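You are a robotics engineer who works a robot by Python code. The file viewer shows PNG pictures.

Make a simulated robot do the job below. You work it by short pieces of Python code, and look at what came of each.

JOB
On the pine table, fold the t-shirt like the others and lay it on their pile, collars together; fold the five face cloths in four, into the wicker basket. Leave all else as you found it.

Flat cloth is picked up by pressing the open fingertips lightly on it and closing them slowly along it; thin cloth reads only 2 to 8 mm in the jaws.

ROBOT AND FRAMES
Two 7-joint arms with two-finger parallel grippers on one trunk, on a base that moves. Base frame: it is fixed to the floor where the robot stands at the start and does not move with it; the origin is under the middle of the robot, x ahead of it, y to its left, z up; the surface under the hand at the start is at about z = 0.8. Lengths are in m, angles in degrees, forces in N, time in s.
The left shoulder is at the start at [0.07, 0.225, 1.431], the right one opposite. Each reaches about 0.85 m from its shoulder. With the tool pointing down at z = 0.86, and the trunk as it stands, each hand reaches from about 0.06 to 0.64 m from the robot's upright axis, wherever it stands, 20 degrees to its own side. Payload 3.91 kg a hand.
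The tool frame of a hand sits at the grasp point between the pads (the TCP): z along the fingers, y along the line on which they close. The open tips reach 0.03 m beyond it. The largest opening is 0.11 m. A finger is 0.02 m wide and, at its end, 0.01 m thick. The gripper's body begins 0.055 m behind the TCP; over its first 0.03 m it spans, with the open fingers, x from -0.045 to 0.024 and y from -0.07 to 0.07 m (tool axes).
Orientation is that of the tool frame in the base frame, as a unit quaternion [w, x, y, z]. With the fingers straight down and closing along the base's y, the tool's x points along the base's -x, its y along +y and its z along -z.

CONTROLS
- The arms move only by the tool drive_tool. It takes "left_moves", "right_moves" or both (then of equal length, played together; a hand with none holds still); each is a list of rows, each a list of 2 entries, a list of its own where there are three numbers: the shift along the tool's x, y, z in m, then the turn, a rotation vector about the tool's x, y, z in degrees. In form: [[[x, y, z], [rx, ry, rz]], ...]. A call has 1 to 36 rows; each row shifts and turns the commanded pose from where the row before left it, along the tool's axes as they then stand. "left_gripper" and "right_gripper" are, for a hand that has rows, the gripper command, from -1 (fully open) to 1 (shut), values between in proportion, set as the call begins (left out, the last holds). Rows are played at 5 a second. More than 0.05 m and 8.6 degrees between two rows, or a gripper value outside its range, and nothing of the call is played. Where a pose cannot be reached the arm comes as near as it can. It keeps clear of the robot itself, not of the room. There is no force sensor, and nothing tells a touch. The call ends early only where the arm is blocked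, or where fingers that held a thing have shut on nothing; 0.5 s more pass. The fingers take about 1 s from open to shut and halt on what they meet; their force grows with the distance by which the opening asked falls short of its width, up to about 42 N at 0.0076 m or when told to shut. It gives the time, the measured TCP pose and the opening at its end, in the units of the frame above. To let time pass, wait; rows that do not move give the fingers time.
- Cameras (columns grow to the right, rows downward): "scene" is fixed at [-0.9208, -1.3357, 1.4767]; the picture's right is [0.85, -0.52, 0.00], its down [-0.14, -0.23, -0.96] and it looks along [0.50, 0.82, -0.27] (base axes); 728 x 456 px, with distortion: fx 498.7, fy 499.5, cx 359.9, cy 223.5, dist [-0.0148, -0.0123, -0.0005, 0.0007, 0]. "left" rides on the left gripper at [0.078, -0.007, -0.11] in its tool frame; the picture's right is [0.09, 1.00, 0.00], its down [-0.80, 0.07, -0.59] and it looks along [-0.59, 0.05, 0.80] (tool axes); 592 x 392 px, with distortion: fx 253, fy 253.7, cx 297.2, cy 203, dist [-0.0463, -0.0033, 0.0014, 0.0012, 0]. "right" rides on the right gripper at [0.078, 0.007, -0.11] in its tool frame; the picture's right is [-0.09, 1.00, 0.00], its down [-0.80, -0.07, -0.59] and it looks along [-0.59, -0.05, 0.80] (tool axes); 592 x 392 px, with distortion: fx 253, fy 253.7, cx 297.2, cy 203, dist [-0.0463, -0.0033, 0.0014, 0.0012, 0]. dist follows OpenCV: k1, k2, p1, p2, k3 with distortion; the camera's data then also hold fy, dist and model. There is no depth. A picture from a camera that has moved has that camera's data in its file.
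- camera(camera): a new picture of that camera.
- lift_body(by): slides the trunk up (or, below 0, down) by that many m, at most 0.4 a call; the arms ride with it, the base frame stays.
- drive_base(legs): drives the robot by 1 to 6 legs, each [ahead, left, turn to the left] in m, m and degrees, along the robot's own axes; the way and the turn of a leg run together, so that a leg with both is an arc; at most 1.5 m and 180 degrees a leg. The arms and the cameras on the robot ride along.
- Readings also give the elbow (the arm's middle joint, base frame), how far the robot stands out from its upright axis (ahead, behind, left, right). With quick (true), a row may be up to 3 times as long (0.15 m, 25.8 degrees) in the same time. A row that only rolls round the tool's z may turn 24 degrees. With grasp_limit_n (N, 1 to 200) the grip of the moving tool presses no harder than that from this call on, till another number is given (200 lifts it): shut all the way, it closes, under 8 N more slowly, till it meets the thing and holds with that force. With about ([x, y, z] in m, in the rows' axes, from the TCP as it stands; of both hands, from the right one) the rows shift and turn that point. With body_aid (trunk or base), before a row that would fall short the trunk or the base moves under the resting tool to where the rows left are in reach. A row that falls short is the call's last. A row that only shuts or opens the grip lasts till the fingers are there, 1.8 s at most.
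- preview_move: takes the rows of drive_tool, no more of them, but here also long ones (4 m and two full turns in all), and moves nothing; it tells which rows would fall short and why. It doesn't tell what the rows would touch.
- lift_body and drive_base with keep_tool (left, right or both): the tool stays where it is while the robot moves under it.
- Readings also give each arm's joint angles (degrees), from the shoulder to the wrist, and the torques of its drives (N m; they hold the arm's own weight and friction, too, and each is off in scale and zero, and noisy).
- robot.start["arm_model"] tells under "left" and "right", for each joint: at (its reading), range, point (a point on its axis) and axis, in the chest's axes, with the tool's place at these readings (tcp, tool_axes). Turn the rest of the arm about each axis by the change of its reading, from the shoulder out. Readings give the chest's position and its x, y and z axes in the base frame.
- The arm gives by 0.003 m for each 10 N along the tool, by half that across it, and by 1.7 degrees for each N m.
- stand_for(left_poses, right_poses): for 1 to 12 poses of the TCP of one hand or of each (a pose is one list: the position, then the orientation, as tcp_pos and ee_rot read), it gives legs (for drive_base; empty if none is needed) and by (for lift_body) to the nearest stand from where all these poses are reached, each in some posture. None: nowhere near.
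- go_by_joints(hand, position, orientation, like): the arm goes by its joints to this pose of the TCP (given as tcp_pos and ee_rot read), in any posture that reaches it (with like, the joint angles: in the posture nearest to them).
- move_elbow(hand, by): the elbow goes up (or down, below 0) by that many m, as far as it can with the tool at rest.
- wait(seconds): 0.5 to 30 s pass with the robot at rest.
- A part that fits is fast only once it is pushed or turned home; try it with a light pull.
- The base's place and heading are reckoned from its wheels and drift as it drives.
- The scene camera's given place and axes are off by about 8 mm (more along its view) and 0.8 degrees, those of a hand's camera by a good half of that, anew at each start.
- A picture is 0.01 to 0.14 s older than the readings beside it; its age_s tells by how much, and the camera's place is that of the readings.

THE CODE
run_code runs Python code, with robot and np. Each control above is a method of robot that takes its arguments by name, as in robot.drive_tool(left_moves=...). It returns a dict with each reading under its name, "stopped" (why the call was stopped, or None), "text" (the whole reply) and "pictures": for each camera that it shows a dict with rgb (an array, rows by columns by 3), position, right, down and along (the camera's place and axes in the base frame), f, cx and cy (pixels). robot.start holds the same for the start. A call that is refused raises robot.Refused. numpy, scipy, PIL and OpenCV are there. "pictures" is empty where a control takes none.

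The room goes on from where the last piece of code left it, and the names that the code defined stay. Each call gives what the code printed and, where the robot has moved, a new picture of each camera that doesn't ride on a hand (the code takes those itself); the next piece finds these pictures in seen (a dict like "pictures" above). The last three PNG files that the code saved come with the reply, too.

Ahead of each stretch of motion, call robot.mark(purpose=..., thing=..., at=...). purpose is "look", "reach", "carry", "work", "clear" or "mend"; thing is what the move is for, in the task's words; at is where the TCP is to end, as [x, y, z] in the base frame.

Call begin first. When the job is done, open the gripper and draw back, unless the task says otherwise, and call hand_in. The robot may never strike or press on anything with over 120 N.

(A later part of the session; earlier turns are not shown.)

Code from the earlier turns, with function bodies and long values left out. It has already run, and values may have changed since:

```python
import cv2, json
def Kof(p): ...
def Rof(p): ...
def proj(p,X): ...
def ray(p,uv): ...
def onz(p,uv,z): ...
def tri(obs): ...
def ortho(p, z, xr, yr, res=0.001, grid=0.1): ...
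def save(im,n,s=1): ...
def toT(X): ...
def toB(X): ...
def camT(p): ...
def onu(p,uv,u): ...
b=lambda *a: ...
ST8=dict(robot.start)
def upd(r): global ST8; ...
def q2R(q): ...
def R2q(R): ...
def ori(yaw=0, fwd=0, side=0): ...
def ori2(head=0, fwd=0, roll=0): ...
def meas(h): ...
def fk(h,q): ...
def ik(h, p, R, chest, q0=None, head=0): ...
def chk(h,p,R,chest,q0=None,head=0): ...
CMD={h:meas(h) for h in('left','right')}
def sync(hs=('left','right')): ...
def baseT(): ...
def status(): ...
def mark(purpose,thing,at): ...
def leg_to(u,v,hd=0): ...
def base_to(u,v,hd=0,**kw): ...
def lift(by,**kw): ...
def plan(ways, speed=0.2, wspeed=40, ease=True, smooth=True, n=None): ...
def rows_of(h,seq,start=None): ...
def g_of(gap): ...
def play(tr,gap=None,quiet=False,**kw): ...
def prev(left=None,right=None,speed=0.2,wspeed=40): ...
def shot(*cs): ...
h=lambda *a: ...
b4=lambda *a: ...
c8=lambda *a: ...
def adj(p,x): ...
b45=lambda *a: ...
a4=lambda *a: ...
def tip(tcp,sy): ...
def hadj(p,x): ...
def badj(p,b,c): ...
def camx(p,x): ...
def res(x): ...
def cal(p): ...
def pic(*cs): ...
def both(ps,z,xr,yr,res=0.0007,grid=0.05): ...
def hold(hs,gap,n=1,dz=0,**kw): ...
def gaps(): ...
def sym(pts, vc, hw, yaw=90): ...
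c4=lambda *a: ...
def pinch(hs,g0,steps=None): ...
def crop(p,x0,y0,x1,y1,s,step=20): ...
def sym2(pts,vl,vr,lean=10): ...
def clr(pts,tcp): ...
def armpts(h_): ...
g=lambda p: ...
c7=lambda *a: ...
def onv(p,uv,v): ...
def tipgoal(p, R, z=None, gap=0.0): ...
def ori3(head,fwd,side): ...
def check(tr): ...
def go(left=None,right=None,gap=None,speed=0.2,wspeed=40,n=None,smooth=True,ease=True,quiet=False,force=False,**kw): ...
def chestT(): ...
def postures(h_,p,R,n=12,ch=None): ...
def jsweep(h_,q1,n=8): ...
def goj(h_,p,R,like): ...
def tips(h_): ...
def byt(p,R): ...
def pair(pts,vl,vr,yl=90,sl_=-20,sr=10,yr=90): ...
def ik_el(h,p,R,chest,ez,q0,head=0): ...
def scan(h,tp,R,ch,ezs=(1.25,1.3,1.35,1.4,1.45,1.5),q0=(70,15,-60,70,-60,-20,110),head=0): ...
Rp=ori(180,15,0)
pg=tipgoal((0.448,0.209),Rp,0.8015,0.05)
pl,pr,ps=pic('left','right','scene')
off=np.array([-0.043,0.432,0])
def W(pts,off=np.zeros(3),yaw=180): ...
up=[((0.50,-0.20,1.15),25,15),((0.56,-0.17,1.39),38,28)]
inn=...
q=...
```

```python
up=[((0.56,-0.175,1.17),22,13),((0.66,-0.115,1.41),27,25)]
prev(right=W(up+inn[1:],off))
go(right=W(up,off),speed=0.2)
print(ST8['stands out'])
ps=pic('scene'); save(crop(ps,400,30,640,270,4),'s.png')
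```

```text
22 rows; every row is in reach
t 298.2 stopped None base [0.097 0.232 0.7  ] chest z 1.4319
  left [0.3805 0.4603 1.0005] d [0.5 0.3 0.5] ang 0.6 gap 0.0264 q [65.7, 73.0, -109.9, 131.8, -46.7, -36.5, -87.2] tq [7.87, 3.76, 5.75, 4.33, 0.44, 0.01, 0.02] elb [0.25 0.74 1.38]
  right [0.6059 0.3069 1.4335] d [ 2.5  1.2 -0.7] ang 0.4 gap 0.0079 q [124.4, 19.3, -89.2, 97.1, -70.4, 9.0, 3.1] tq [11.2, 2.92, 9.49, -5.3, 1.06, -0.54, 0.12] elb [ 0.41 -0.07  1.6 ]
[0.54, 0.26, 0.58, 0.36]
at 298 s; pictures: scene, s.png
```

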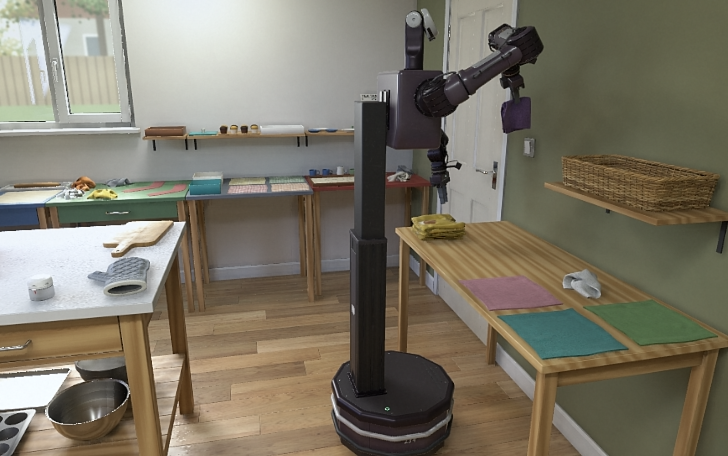

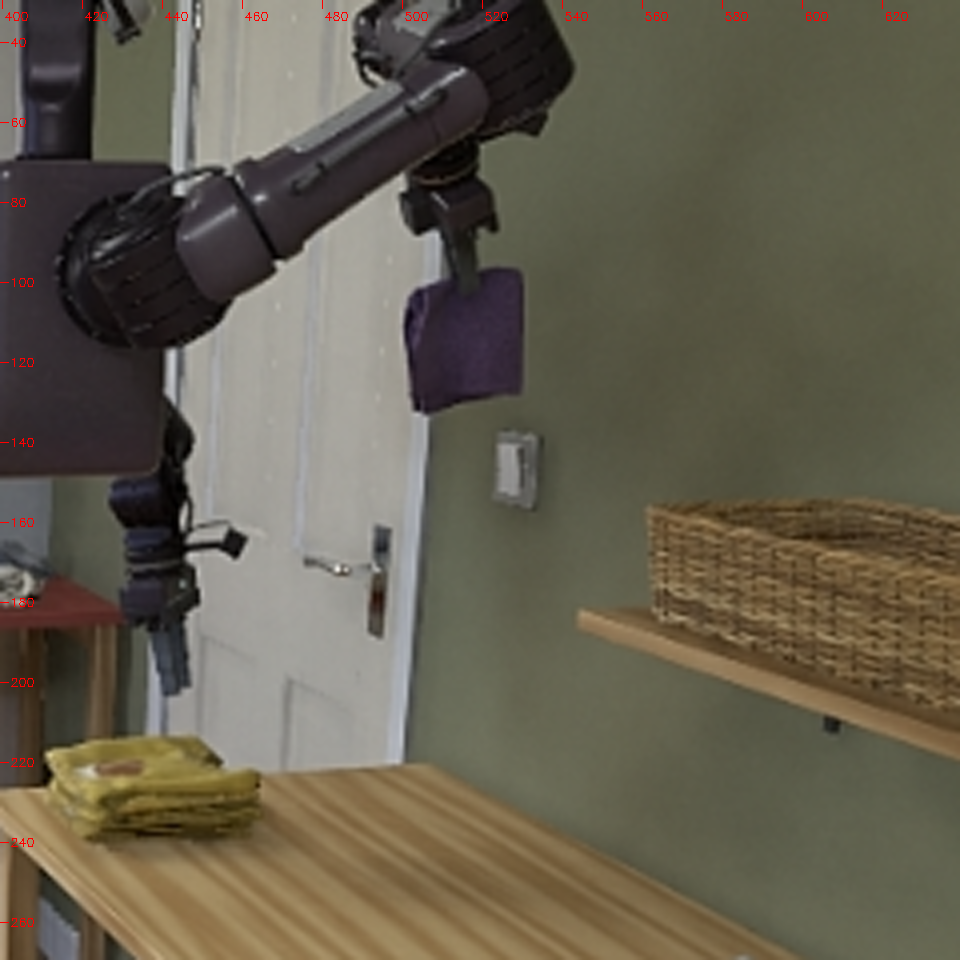

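```python
pr0=pic('right')
base_to(0.14,-0.20,0)
pl,pr,ps=pic('left','right','scene'); save(pr['rgb'],'r.png',2); save(ps['rgb'],'s.png',2); save(pl['rgb'],'l.png',2); pb1=pr
```

```text
t 301.1 stopped None base [ 0.143 -0.194  0.9  ] chest z 1.4319
  left [0.4268 0.0332 1.0001] d [0. 0. 0.] ang 0.0 gap 0.0264 q [65.7, 73.1, -109.9, 131.8, -46.6, -36.5, -87.3] tq [8.3, 2.63, 5.96, 4.34, 0.36, -0.01, 0.06] elb [0.3  0.31 1.38]
  right [ 0.6519 -0.1199  1.4334] d [0. 0. 0.] ang 0.0 gap 0.0079 q [124.4, 19.3, -89.2, 97.2, -70.4, 9.0, 3.1] tq [11.52, 4.24, 9.2, -5.64, 0.92, -0.44, 0.0] elb [ 0.46 -0.5   1.6 ]
at 302 s; pictures: scene, r.png, s.png, l.png
```

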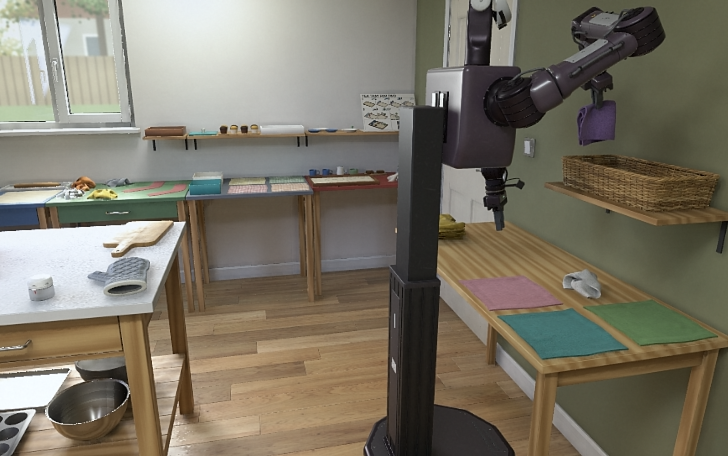

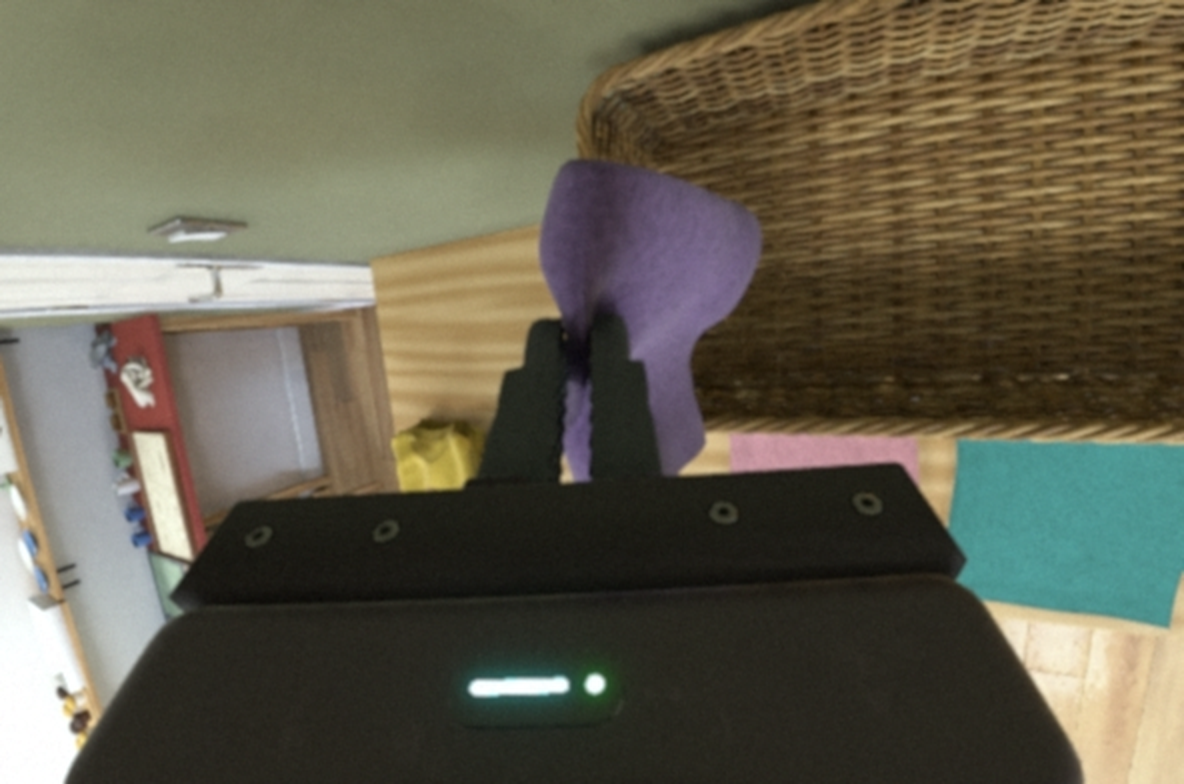

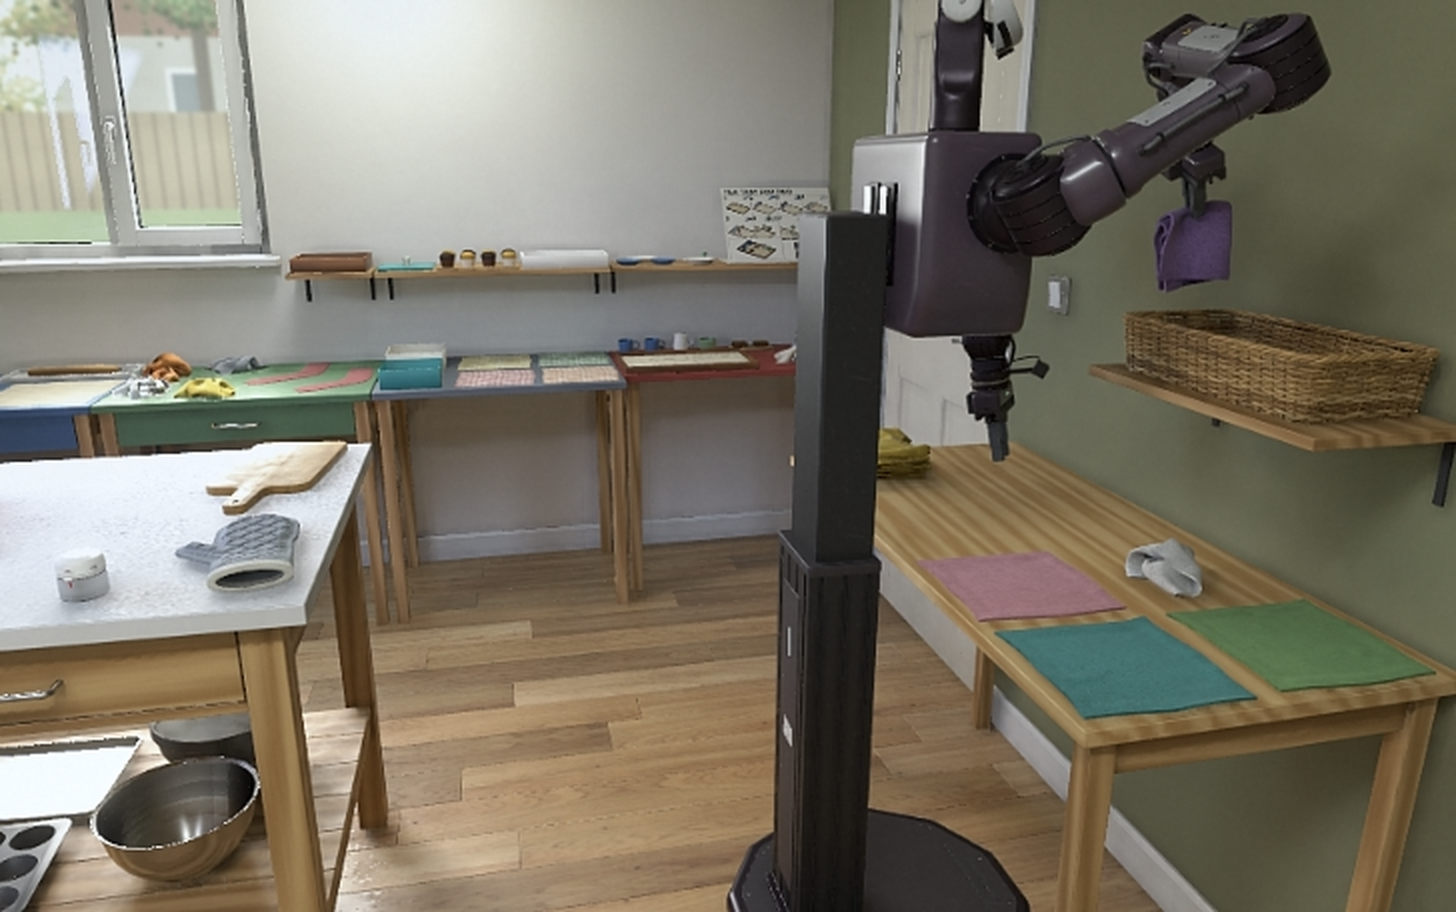

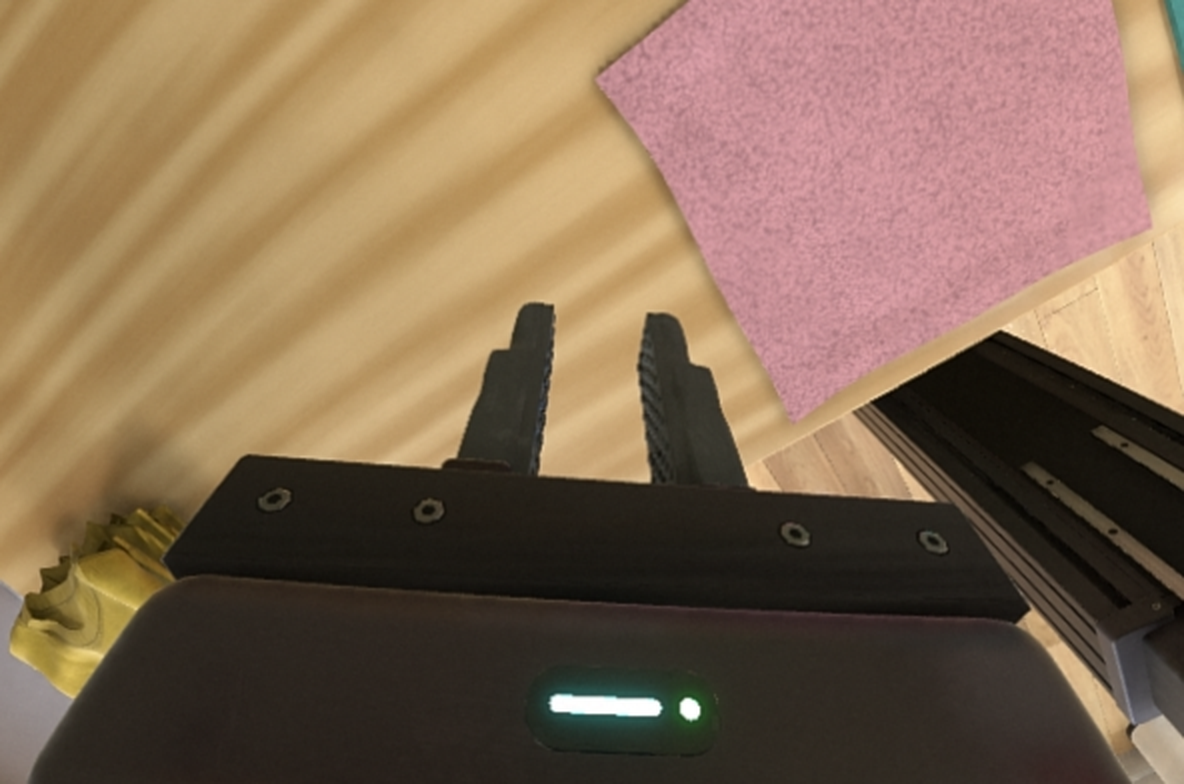

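```python
a=ortho(pb1,1.235,(0.55,0.9),(-0.4,0.05),0.0006,0.05); b=ortho(pb1,1.145,(0.55,0.9),(-0.4,0.05),0.0006,0.05)
save(np.concatenate([a,b],1),'o.png')
for uv in [(597/2,78/2),(795/2,424/2),(1152/2,227/2)]: print('left cam',np.round(onz(pl,uv,0.802),4))
for uv in [(918/2,560/2),(1040/2,550/2),(1127/2,608/2),(978/2,621/2)]: print('scene',np.round(onz(ps,uv,0.802),4))
save(crop(ps,550,80,728,230,7),'s.png')
```

```text
left cam [[ 0.5118 -0.0222  0.802 ]]
left cam [[ 0.2573 -0.018   0.802 ]]
left cam [[ 0.2554 -0.2692  0.802 ]]
scene [[ 0.2631 -0.0171  0.802 ]]
scene [[ 0.4997 -0.0238  0.802 ]]
scene [[ 0.5045 -0.2821  0.802 ]]
scene [[ 0.2523 -0.2705  0.802 ]]
at 302 s; pictures: o.png, s.png
```

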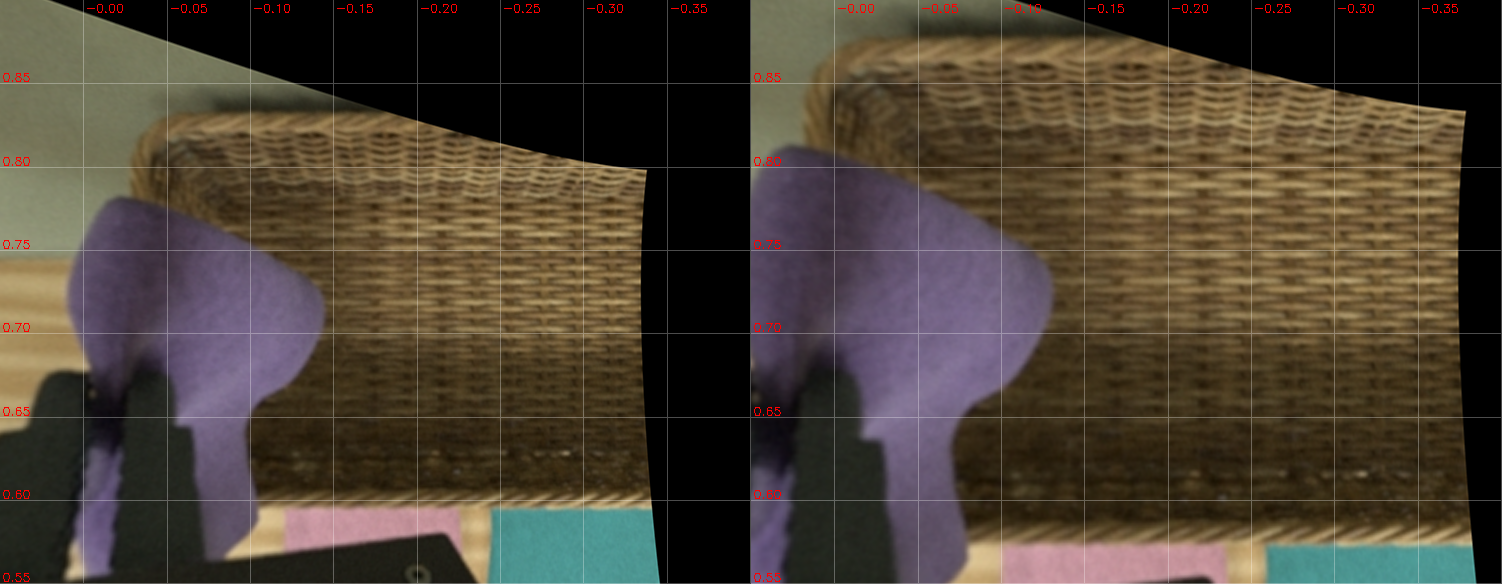

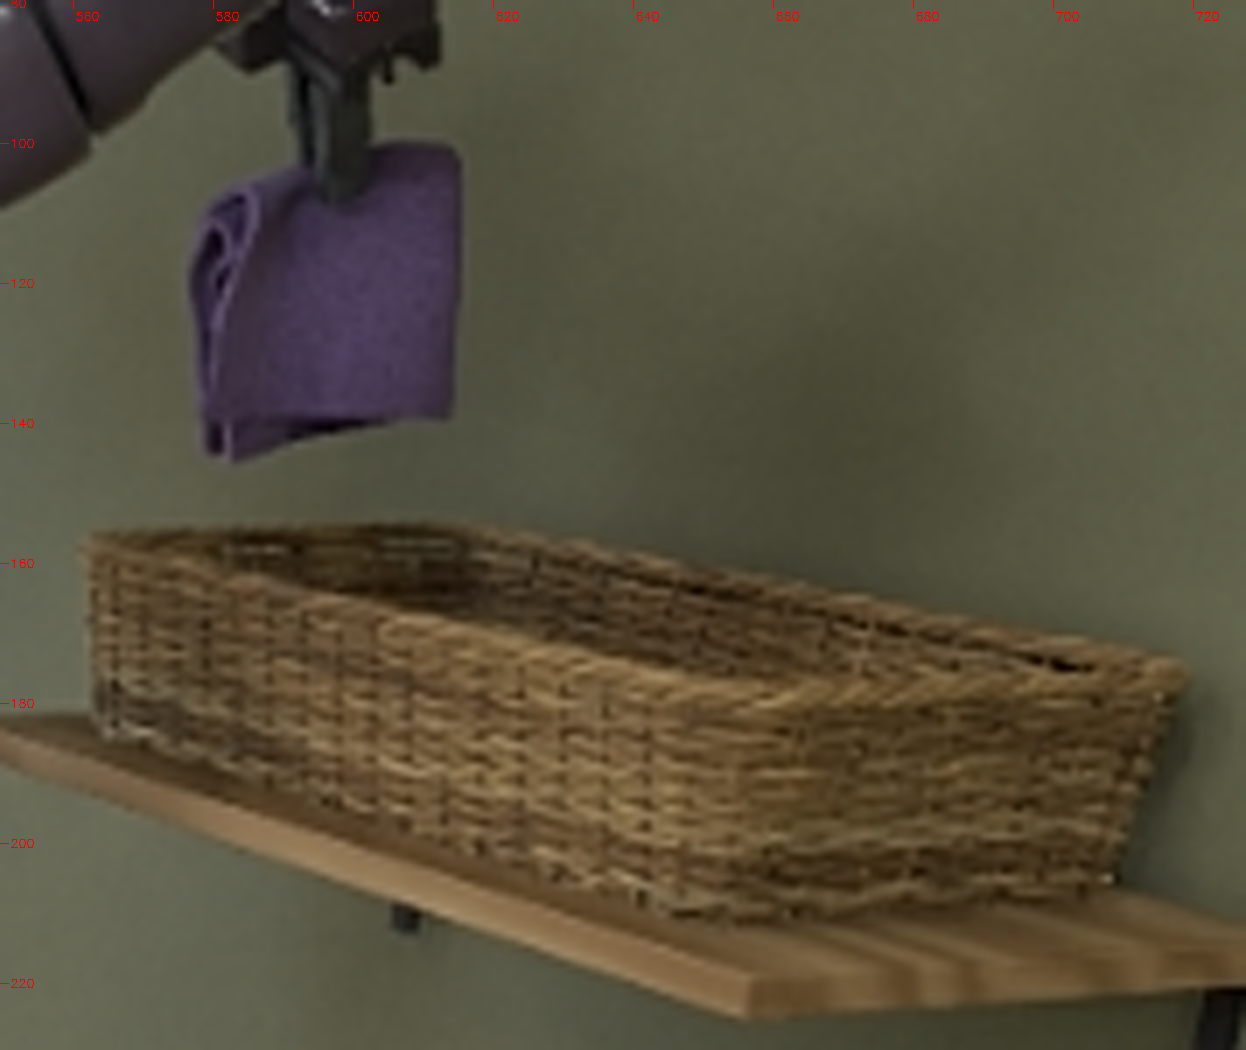

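```python
inn=[((0.708,-0.097,1.36),20,25),((0.719,-0.092,1.265),15,25)]
lay=[((0.719,-0.105,1.243),15,27),((0.719,-0.14,1.218),15,31),((0.719,-0.17,1.193),15,35),((0.719,-0.195,1.168),15,40)]
prev(right=W(inn+lay))
go(right=W(inn),speed=0.12)
pr,ps=pic('right','scene'); save(pr['rgb'],'r.png',2); save(crop(ps,550,60,728,230,6),'s.png'); print(clr(*armpts('right')))
```

```text
9 rows; every row is in reach
t 304.4 stopped None base [ 0.143 -0.195  0.9  ] chest z 1.4319
  left [0.4269 0.0305 1.0006] d [ 0.1 -2.7  0.5] ang 0.2 gap 0.0264 q [65.7, 73.1, -109.9, 131.9, -46.6, -36.6, -87.2] tq [8.02, 2.9, 5.91, 4.19, 0.33, 0.06, 0.02] elb [0.3  0.31 1.38]
  right [ 0.7111 -0.1078  1.2912] d [-0.1 -3.6 -0.1] ang 0.4 gap 0.0079 q [107.8, 14.5, -97.6, 83.3, -59.9, 9.5, -11.0] tq [14.53, 1.29, 10.49, -3.69, 1.07, -0.02, 0.03] elb [ 0.5  -0.47  1.52]
[0.281 0.218 0.17  0.053]
at 305 s; pictures: scene, r.png, s.png
```

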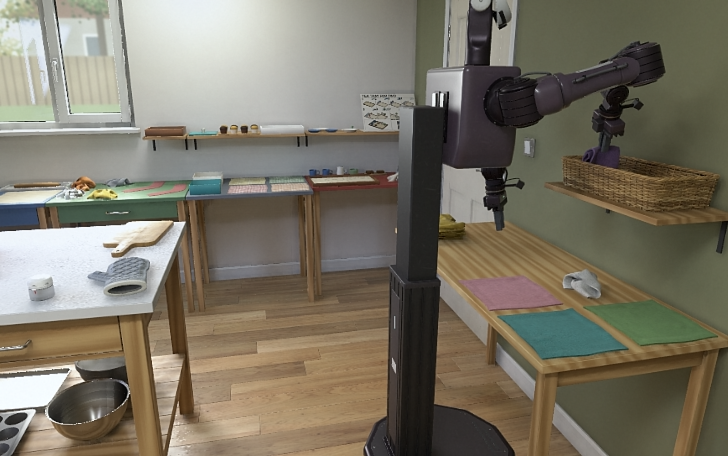

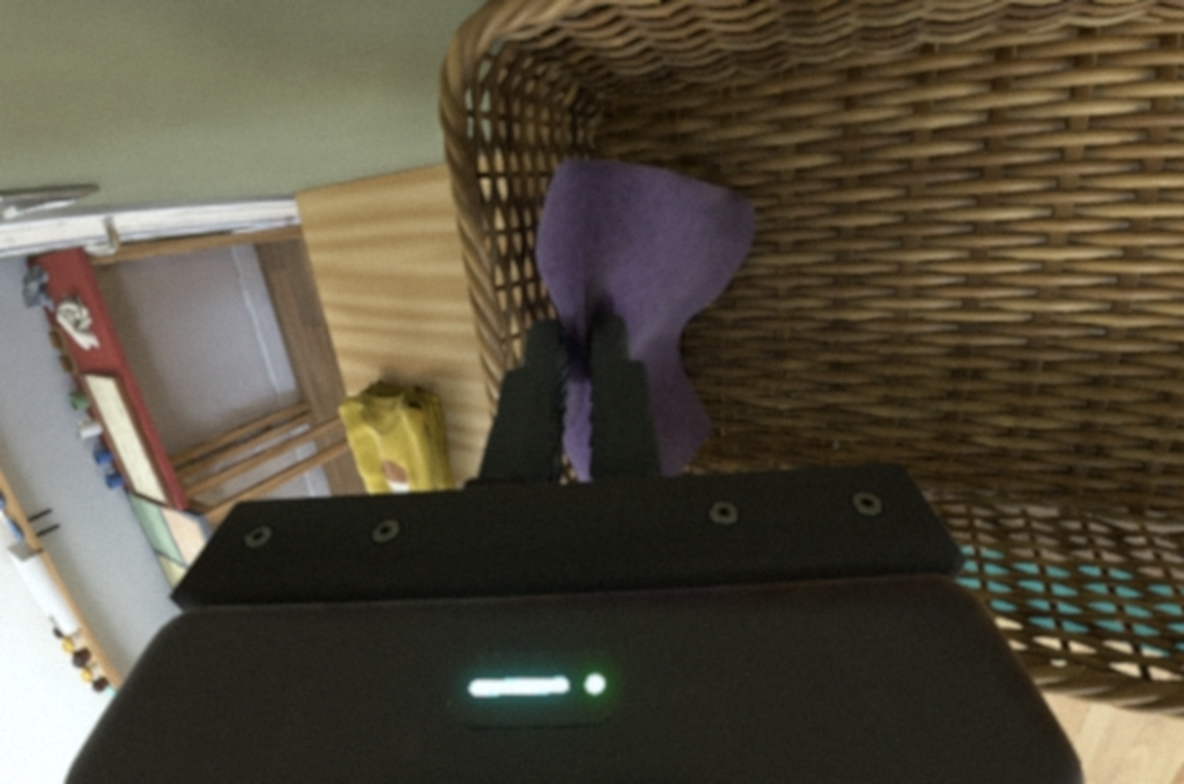

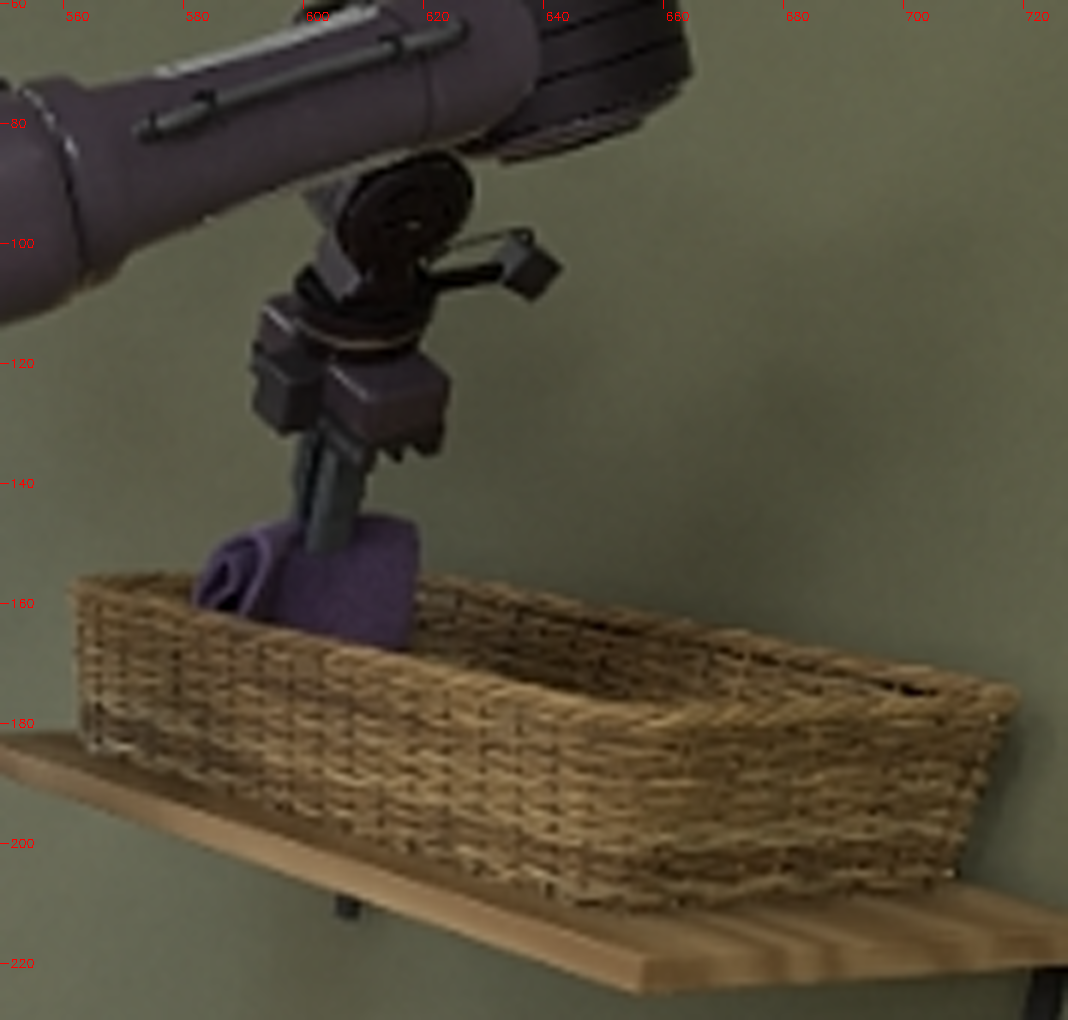

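```python
pb2=pr
best=[]
for z in np.arange(1.125,1.17,0.002):
    a=cv2.cvtColor(ortho(pb1,z,(0.70,0.80),(-0.27,-0.15),0.001,0),cv2.COLOR_RGB2GRAY).astype(np.float32); b=cv2.cvtColor(ortho(pb2,z,(0.70,0.80),(-0.27,-0.15),0.001,0),cv2.COLOR_RGB2GRAY).astype(np.float32)
    a-=cv2.GaussianBlur(a,(0,0),6); b-=cv2.GaussianBlur(b,(0,0),6)
    r=cv2.matchTemplate(b,a[6:-6,6:-6],cv2.TM_CCOEFF_NORMED); i=np.unravel_index(r.argmax(),r.shape); best.append((round(z,3),round(float(r.max()),2),i[0]-6,i[1]-6))
print(best)
for uv in [(755/2,220/2),(682/2,340/2),(710/2,430/2)]: print(np.round(onz(pr,uv,1.16),3))
save(ortho(pb2,1.145,(0.58,0.85),(-0.3,0.0),0.0004,0.05),'o.png')
```

```text
[(np.float64(1.125), 0.73, np.int64(6), np.int64(4)), (np.float64(1.127), 0.72, np.int64(6), np.int64(4)), (np.float64(1.129), 0.77, np.int64(5), np.int64(4)), (np.float64(1.131), 0.76, np.int64(5), np.int64(3)), (np.float64(1.133), 0.8, np.int64(4), np.int64(3)), (np.float64(1.135), 0.8, np.int64(4), np.int64(3)), (np.float64(1.137), 0.82, np.int64(3), np.int64(3)), (np.float64(1.139), 0.82, np.int64(3), np.int64(3)), (np.float64(1.141), 0.82, np.int64(2), np.int64(2)), (np.float64(1.143), 0.84, np.int64(2), np.int64(2)), (np.float64(1.145), 0.82, np.int64(1), np.int64(2)), (np.float64(1.147), 0.85, np.int64(1), np.int64(1)), (np.float64(1.149), 0.79, np.int64(0), np.int64(1)), (np.float64(1.151), 0.85, np.int64(0), np.int64(1)), (np.float64(1.153), 0.79, np.int64(0), np.int64(1)), (np.float64(1.155), 0.81, np.int64(-1), np.int64(0)), (np.float64(1.157), 0.78, np.int64(-1), np.int64(0)), (np.float64(1.159), 0.76, np.int64(-2), np.int64(0)), (np.float64(1.161), 0.74, np.int64(-2), np.int64(0)), (np.float64(1.163), 0.69, np.int64(-3), np.int64(-1)), (np.float64(1.165), 0.7, np.int64(-3), np.int64(-1)),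 (np.float64(1.167), 0.62, np.int64(-3), np.int64(-1)), (np.float64(1.169), 0.63, np.int64(-4), np.int64(-1))]
[[ 0.749 -0.133  1.16 ]]
[[ 0.693 -0.097  1.16 ]]
[[ 0.644 -0.112  1.16 ]]
at 305 s; pictures: o.png
```

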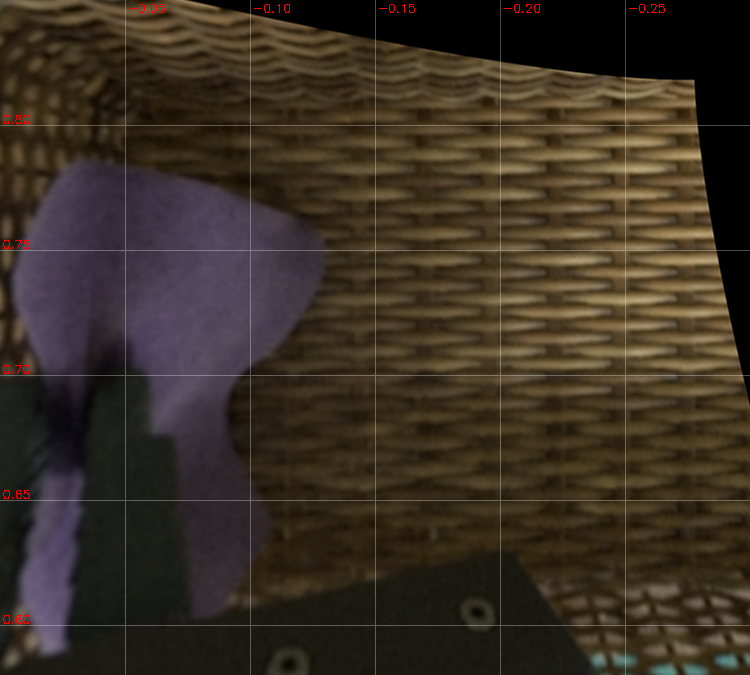

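```python
lay=[((0.727,-0.10,1.25),15,26),((0.73,-0.135,1.238),15,29),((0.73,-0.18,1.218),15,33)]
go(right=W(lay),speed=0.08)
pr,ps=pic('right','scene'); save(pr['rgb'],'r.png',2); save(ortho(pr,1.155,(0.58,0.85),(-0.3,0.0),0.0004,0.05),'o.png')
```

```text
t 307.9 stopped None base [ 0.143 -0.195  0.9  ] chest z 1.4318
  left [0.4273 0.0302 1.0006] d [ 0.5 -3.   0.5] ang 0.3 gap 0.0264 q [65.7, 73.1, -109.9, 131.9, -46.6, -36.5, -87.3] tq [7.84, 3.29, 5.7, 4.43, 0.42, 0.0, 0.01] elb [0.3  0.31 1.38]
  right [ 0.723  -0.1989  1.243 ] d [ 0.8 -3.1  0.7] ang 0.2 gap 0.0079 q [100.8, 34.0, -100.0, 93.6, -48.9, 9.0, -19.7] tq [14.09, 0.32, 11.53, -1.77, 1.3, 0.08, 0.1] elb [ 0.48 -0.57  1.48]
at 308 s; pictures: scene, r.png, o.png
```

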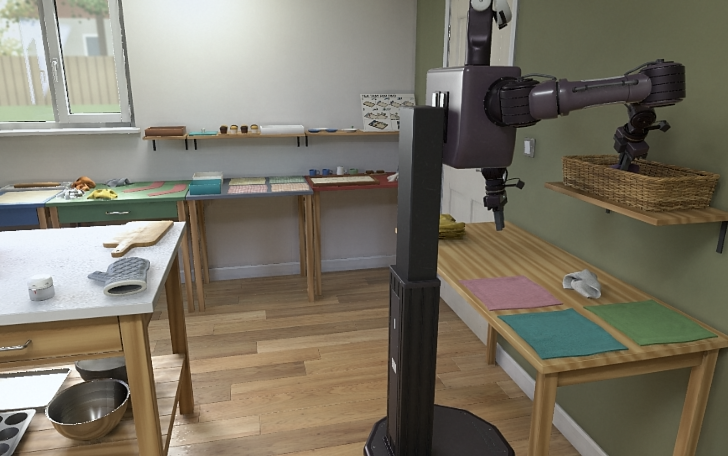

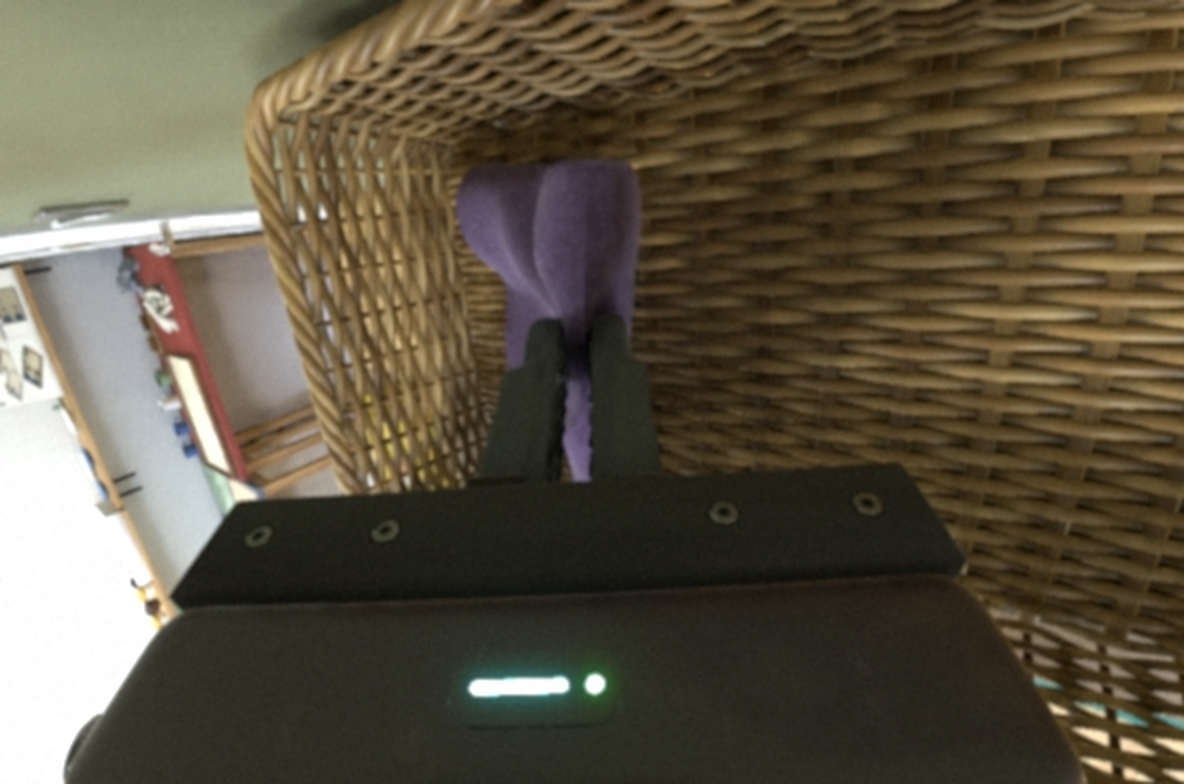

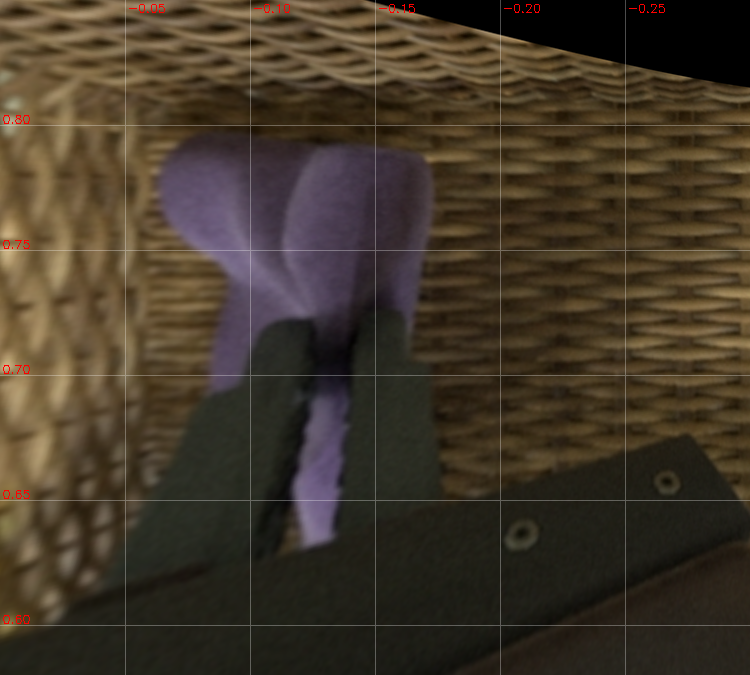

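```python
lay=[((0.73,-0.205,1.196),15,37),((0.73,-0.218,1.174),15,42)]
go(right=W(lay),speed=0.08,quiet=True)
pr=pic('right'); save(pr['rgb'],'r0.png',2)
mark('clear','purple face cloth',(0.70,-0.30,1.30))
hold(['right'],0.028)
p,R=CMD['right']; ax=R[:,2]
go(right=[(p-0.035*ax+[0,-0.008,-0.004],R),byt((0.715,-0.255,1.27),ori(180,18,32))],speed=0.1)
pr,ps=pic('right','scene'); save(pr['rgb'],'r.png',2); save(ortho(pr,1.165,(0.58,0.85),(-0.35,0.0),0.0004,0.05),'o.png')
```

```text
t 313.1 stopped None base [ 0.143 -0.195  0.9  ] chest z 1.4329
  left [0.4275 0.0298 1.0006] d [ 0.7 -3.3  0.5] ang 0.3 gap 0.0264 q [65.6, 73.0, -110.0, 131.6, -46.4, -36.5, -87.5] tq [7.85, 3.87, 5.63, 4.75, 0.51, -0.07, -0.01] elb [0.3  0.31 1.38]
  right [ 0.7063 -0.2724  1.2941] d [ 0.6 -2.3 -0.1] ang 0.4 gap 0.0279 q [107.2, 47.1, -98.4, 102.9, -54.4, 11.5, -21.0] tq [12.86, -0.73, 11.37, -2.26, 1.28, 0.03, -0.02] elb [ 0.43 -0.62  1.5 ]
at 313 s; pictures: scene, r0.png, r.png, o.png
```

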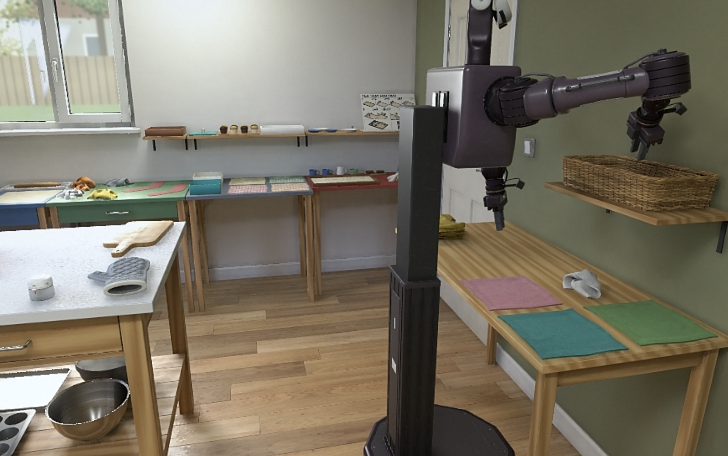

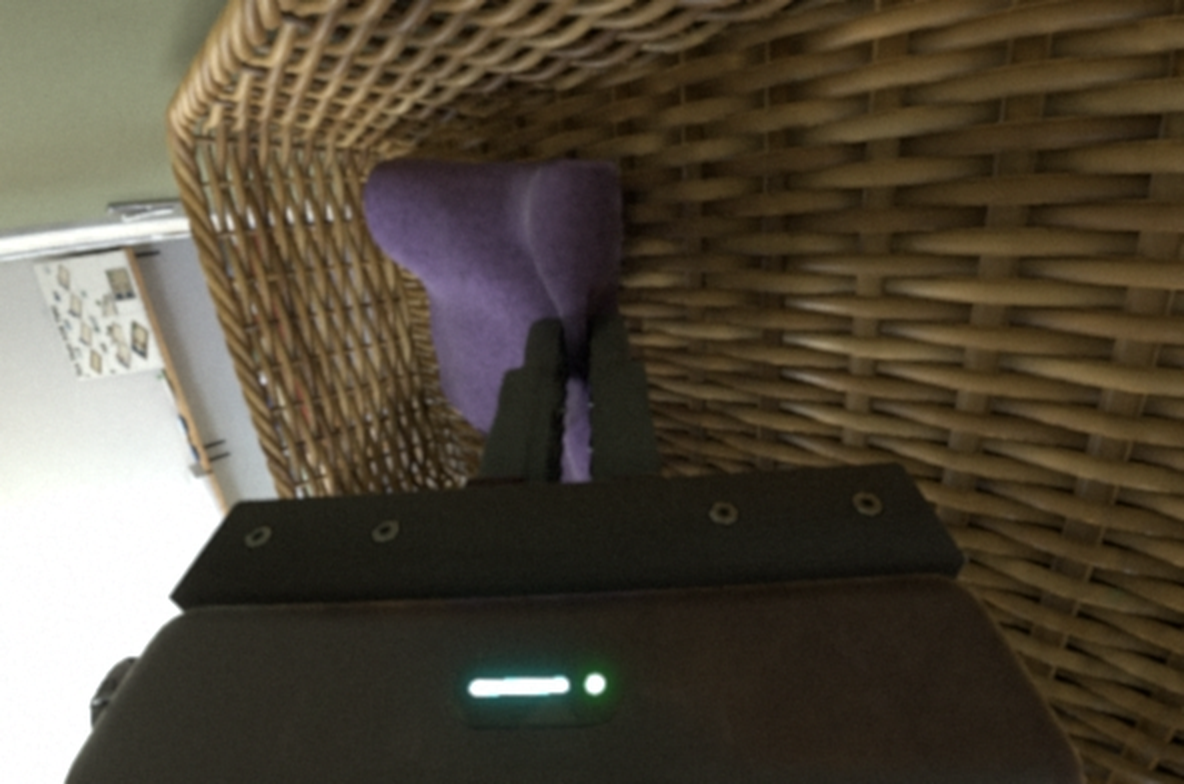

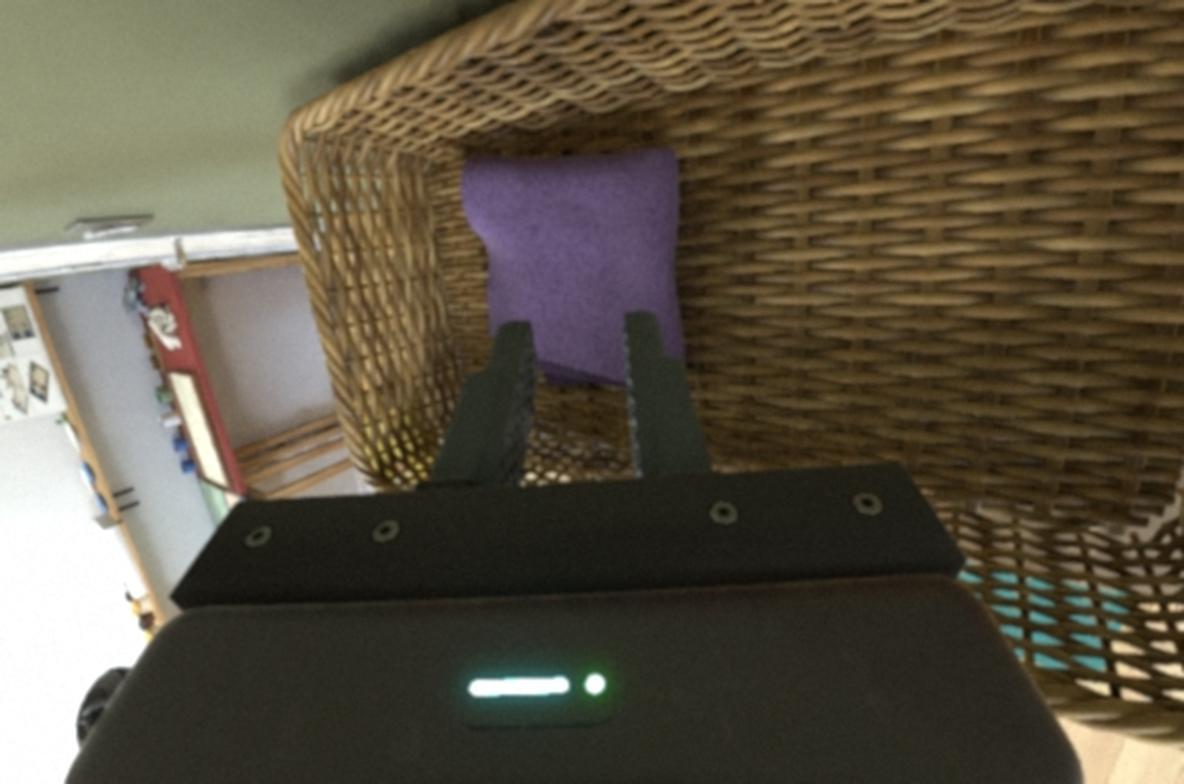

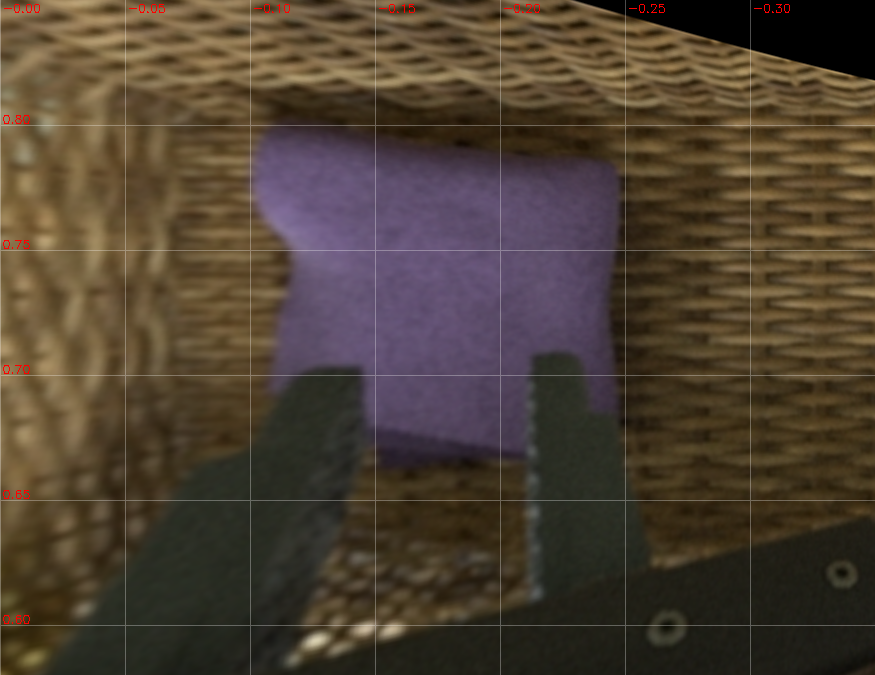

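```python
def S2(pts,vl,vr,lean=8):
    return [byt([u,vl,z],ori(-90,f,-lean)) for u,z,f in pts],[byt([u,vr,z],ori(90,f,lean)) for u,z,f in pts]
vl,vr=-0.055,-0.237
L0=[(CMD['left'][0]+[-0.005,0,0],ori(160,8,-6)),byt((0.41,0.0,0.94),ori(205,5,-8)),byt((0.395,-0.03,0.90),ori(250,2,-8)),byt((0.383,vl,0.86),ori(-90,0,-8))]
R0_=[byt((0.60,-0.275,1.31),ori(160,25,25)),byt((0.47,-0.275,1.22),ori(130,22,20)),byt((0.41,-0.26,1.02),ori(100,8,12)),byt((0.383,vr,0.86),ori(90,0,8))]
prev(left=L0,right=R0_)
for name,pts in [('near',[(0.383,0.80,0),(0.385,0.88,5),(0.40,0.93,12),(0.385,0.905,18),(0.345,0.88,24),(0.315,0.85,29),(0.30,0.822,33)]),('far',[(0.383,0.80,0),(0.39,0.88,5),(0.44,0.935,12),(0.47,0.925,18),(0.455,0.905,22),(0.415,0.88,28),(0.385,0.85,33),(0.37,0.822,38)])]:
    l,r=S2(pts,vl,vr); print(name); prev(left=L0+l,right=R0_+r)
q=np.array(ST8['right_joint angles'])
for p,R in R0_:
    q,e,a,pts=ik('right',p,R,chestT(),q,baseT()[2]); print(np.round(q),np.round(pts[3],2),clr(pts,p))
```

```text
19 rows; right hand would fall short: row 7, 8, 9, 10 (row 7: joint 4 at its end (1 is at the shoulder); short by 0.029 m and 5.0 degrees; another posture of the arm reaches the last pose; with body_aid the robot looks for a place from which the rows are in reach)
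near
29 rows; right hand would fall short: row 7, 8, 9, 10, 11 (row 7: joint 4, 5 at its end (1 is at the shoulder); short by 0.012 m and 2.0 degrees; another posture of the arm reaches the last pose; with body_aid the robot looks for a place from which the rows are in reach)
far
30 rows; right hand would fall short: row 7, 8, 9, 10, 11 (row 7: joint 4 at its end (1 is at the shoulder); short by 0.017 m and 3.0 degrees; another posture of the arm reaches the last pose; with body_aid the robot looks for a place from which the rows are in reach)
[117.  57. -92. 131. -67.   4.  17.] [ 0.39 -0.66  1.51] [0.342 0.273 0.222 0.099]
[ 95.  48. -79. 142. -82.  -2.  59.] [ 0.44 -0.63  1.45] [0.298 0.25  0.205 0.156]
[  66.   42. -102.  135.  -68.  -40.   76.] [ 0.44 -0.6   1.34] [0.202 0.204 0.203 0.186]
[  52.   30. -111.  106.  -47.  -39.   64.] [ 0.43 -0.55  1.26] [0.159 0.159 0.205 0.22 ]
at 313 s; pictures: scene
```

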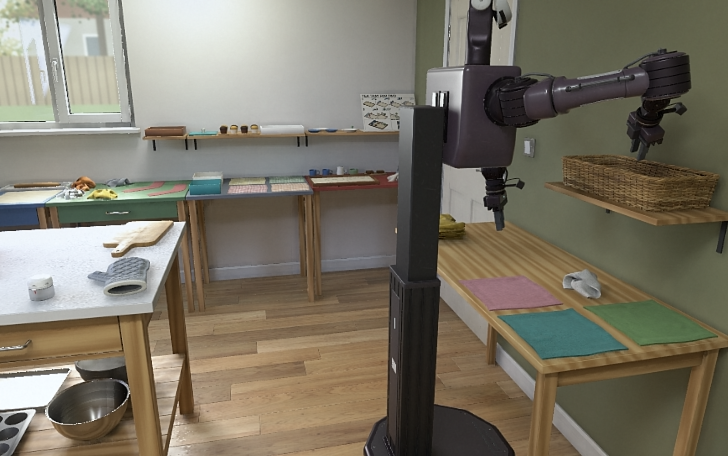

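```python
def box(x,y,z,n=3): return np.array([[a,b,c] for a in np.linspace(*x,n) for b in np.linspace(*y,n) for c in np.linspace(*z,n)])
HP=np.r_[box((-0.01,0.01),(-0.03,0.03),(-0.055,0.03)),box((-0.05,0.03),(-0.07,0.07),(-0.10,-0.055),5),box((0.06,0.098),(-0.022,0.022),(-0.135,-0.10)),box((-0.04,0.04),(-0.04,0.04),(-0.22,-0.10))]
OBS=[(np.array([0.585,-0.51,1.11]),np.array([0.84,0.015,1.149])),(np.array([0.596,-0.455,1.136]),np.array([0.612,-0.028,1.24])),(np.array([0.816,-0.455,1.136]),np.array([0.84,-0.028,1.24])),
 (np.array([0.596,-0.046,1.136]),np.array([0.84,-0.028,1.24])),(np.array([0.596,-0.455,1.136]),np.array([0.84,-0.435,1.24])),(np.array([0.84,-2,0]),np.array([1,2,3]))]
def hclr(p,R):
    X=HP@R.T+p
    return min(np.linalg.norm(np.maximum(0,np.maximum(lo-X,X-hi)),axis=1).min() for lo,hi in OBS)
def pathclr(left=None,right=None):
    ways={h_:w for h_,w in(('left',left),('right',right)) if w is not None}
    tr=plan(ways,0.1,20)
    for h_,seq in tr.items():
        q=np.array(ST8[h_+'_joint angles']); hc=[];ac=[];jm=[]
        for p,R in seq[::2]+[seq[-1]]:
            q,e,a,pts=ik(h_,p,R,chestT(),q,baseT()[2]); hc.append(hclr(p,R)); ac.append(clr(pts,p)[:2].min())
        print(h_,'hand clr %.3f at %d/%d'%(min(hc),np.argmin(hc),len(hc)),'arm clr %.3f at %d'%(min(ac),np.argmin(ac)),'end q',np.round(q))
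R0_=[byt((0.58,-0.24,1.30),ori(160,12,18)),byt((0.48,-0.22,1.20),ori(125,8,8)),byt((0.44,-0.225,1.02),ori(98,4,8)),byt((0.383,vr,0.86),ori(90,0,8))]
prev(left=L0,right=R0_); pathclr(L0,R0_)
for name,pts in [('near',[(0.383,0.80,0),(0.385,0.88,5),(0.40,0.93,12),(0.385,0.905,18),(0.345,0.88,24),(0.315,0.85,29),(0.30,0.822,33)]),('far',[(0.383,0.80,0),(0.39,0.88,5),(0.44,0.935,12),(0.47,0.925,18),(0.455,0.905,22),(0.415,0.88,28),(0.385,0.85,33),(0.37,0.822,38)])]:
    l,r=S2(pts,vl,vr); print(name); prev(left=L0+l,right=R0_+r)
```

```text
20 rows; every row is in reach
left hand clr 0.080 at 2/20 arm clr 0.171 at 17 end q [  42.   51. -100.  112.  -43.  -38.   41.]
right hand clr 0.043 at 2/20 arm clr 0.153 at 17 end q [  65.   22. -128.  107.  -40.  -33.   76.]
near
30 rows; right hand would fall short: row 29, 30 (row 29: joint 3 at its end (1 is at the shoulder); short by 0.008 m and 1.0 degrees; another posture of the arm reaches the last pose; with body_aid the robot looks for a place from which the rows are in reach)
far
30 rows; right hand would fall short: row 29, 30 (row 29: joint 3 at its end (1 is at the shoulder); short by 0.021 m and 3.0 degrees; another posture of the arm reaches the last pose; with body_aid the robot looks for a place from which the rows are in reach)
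at 313 s; pictures: scene
```

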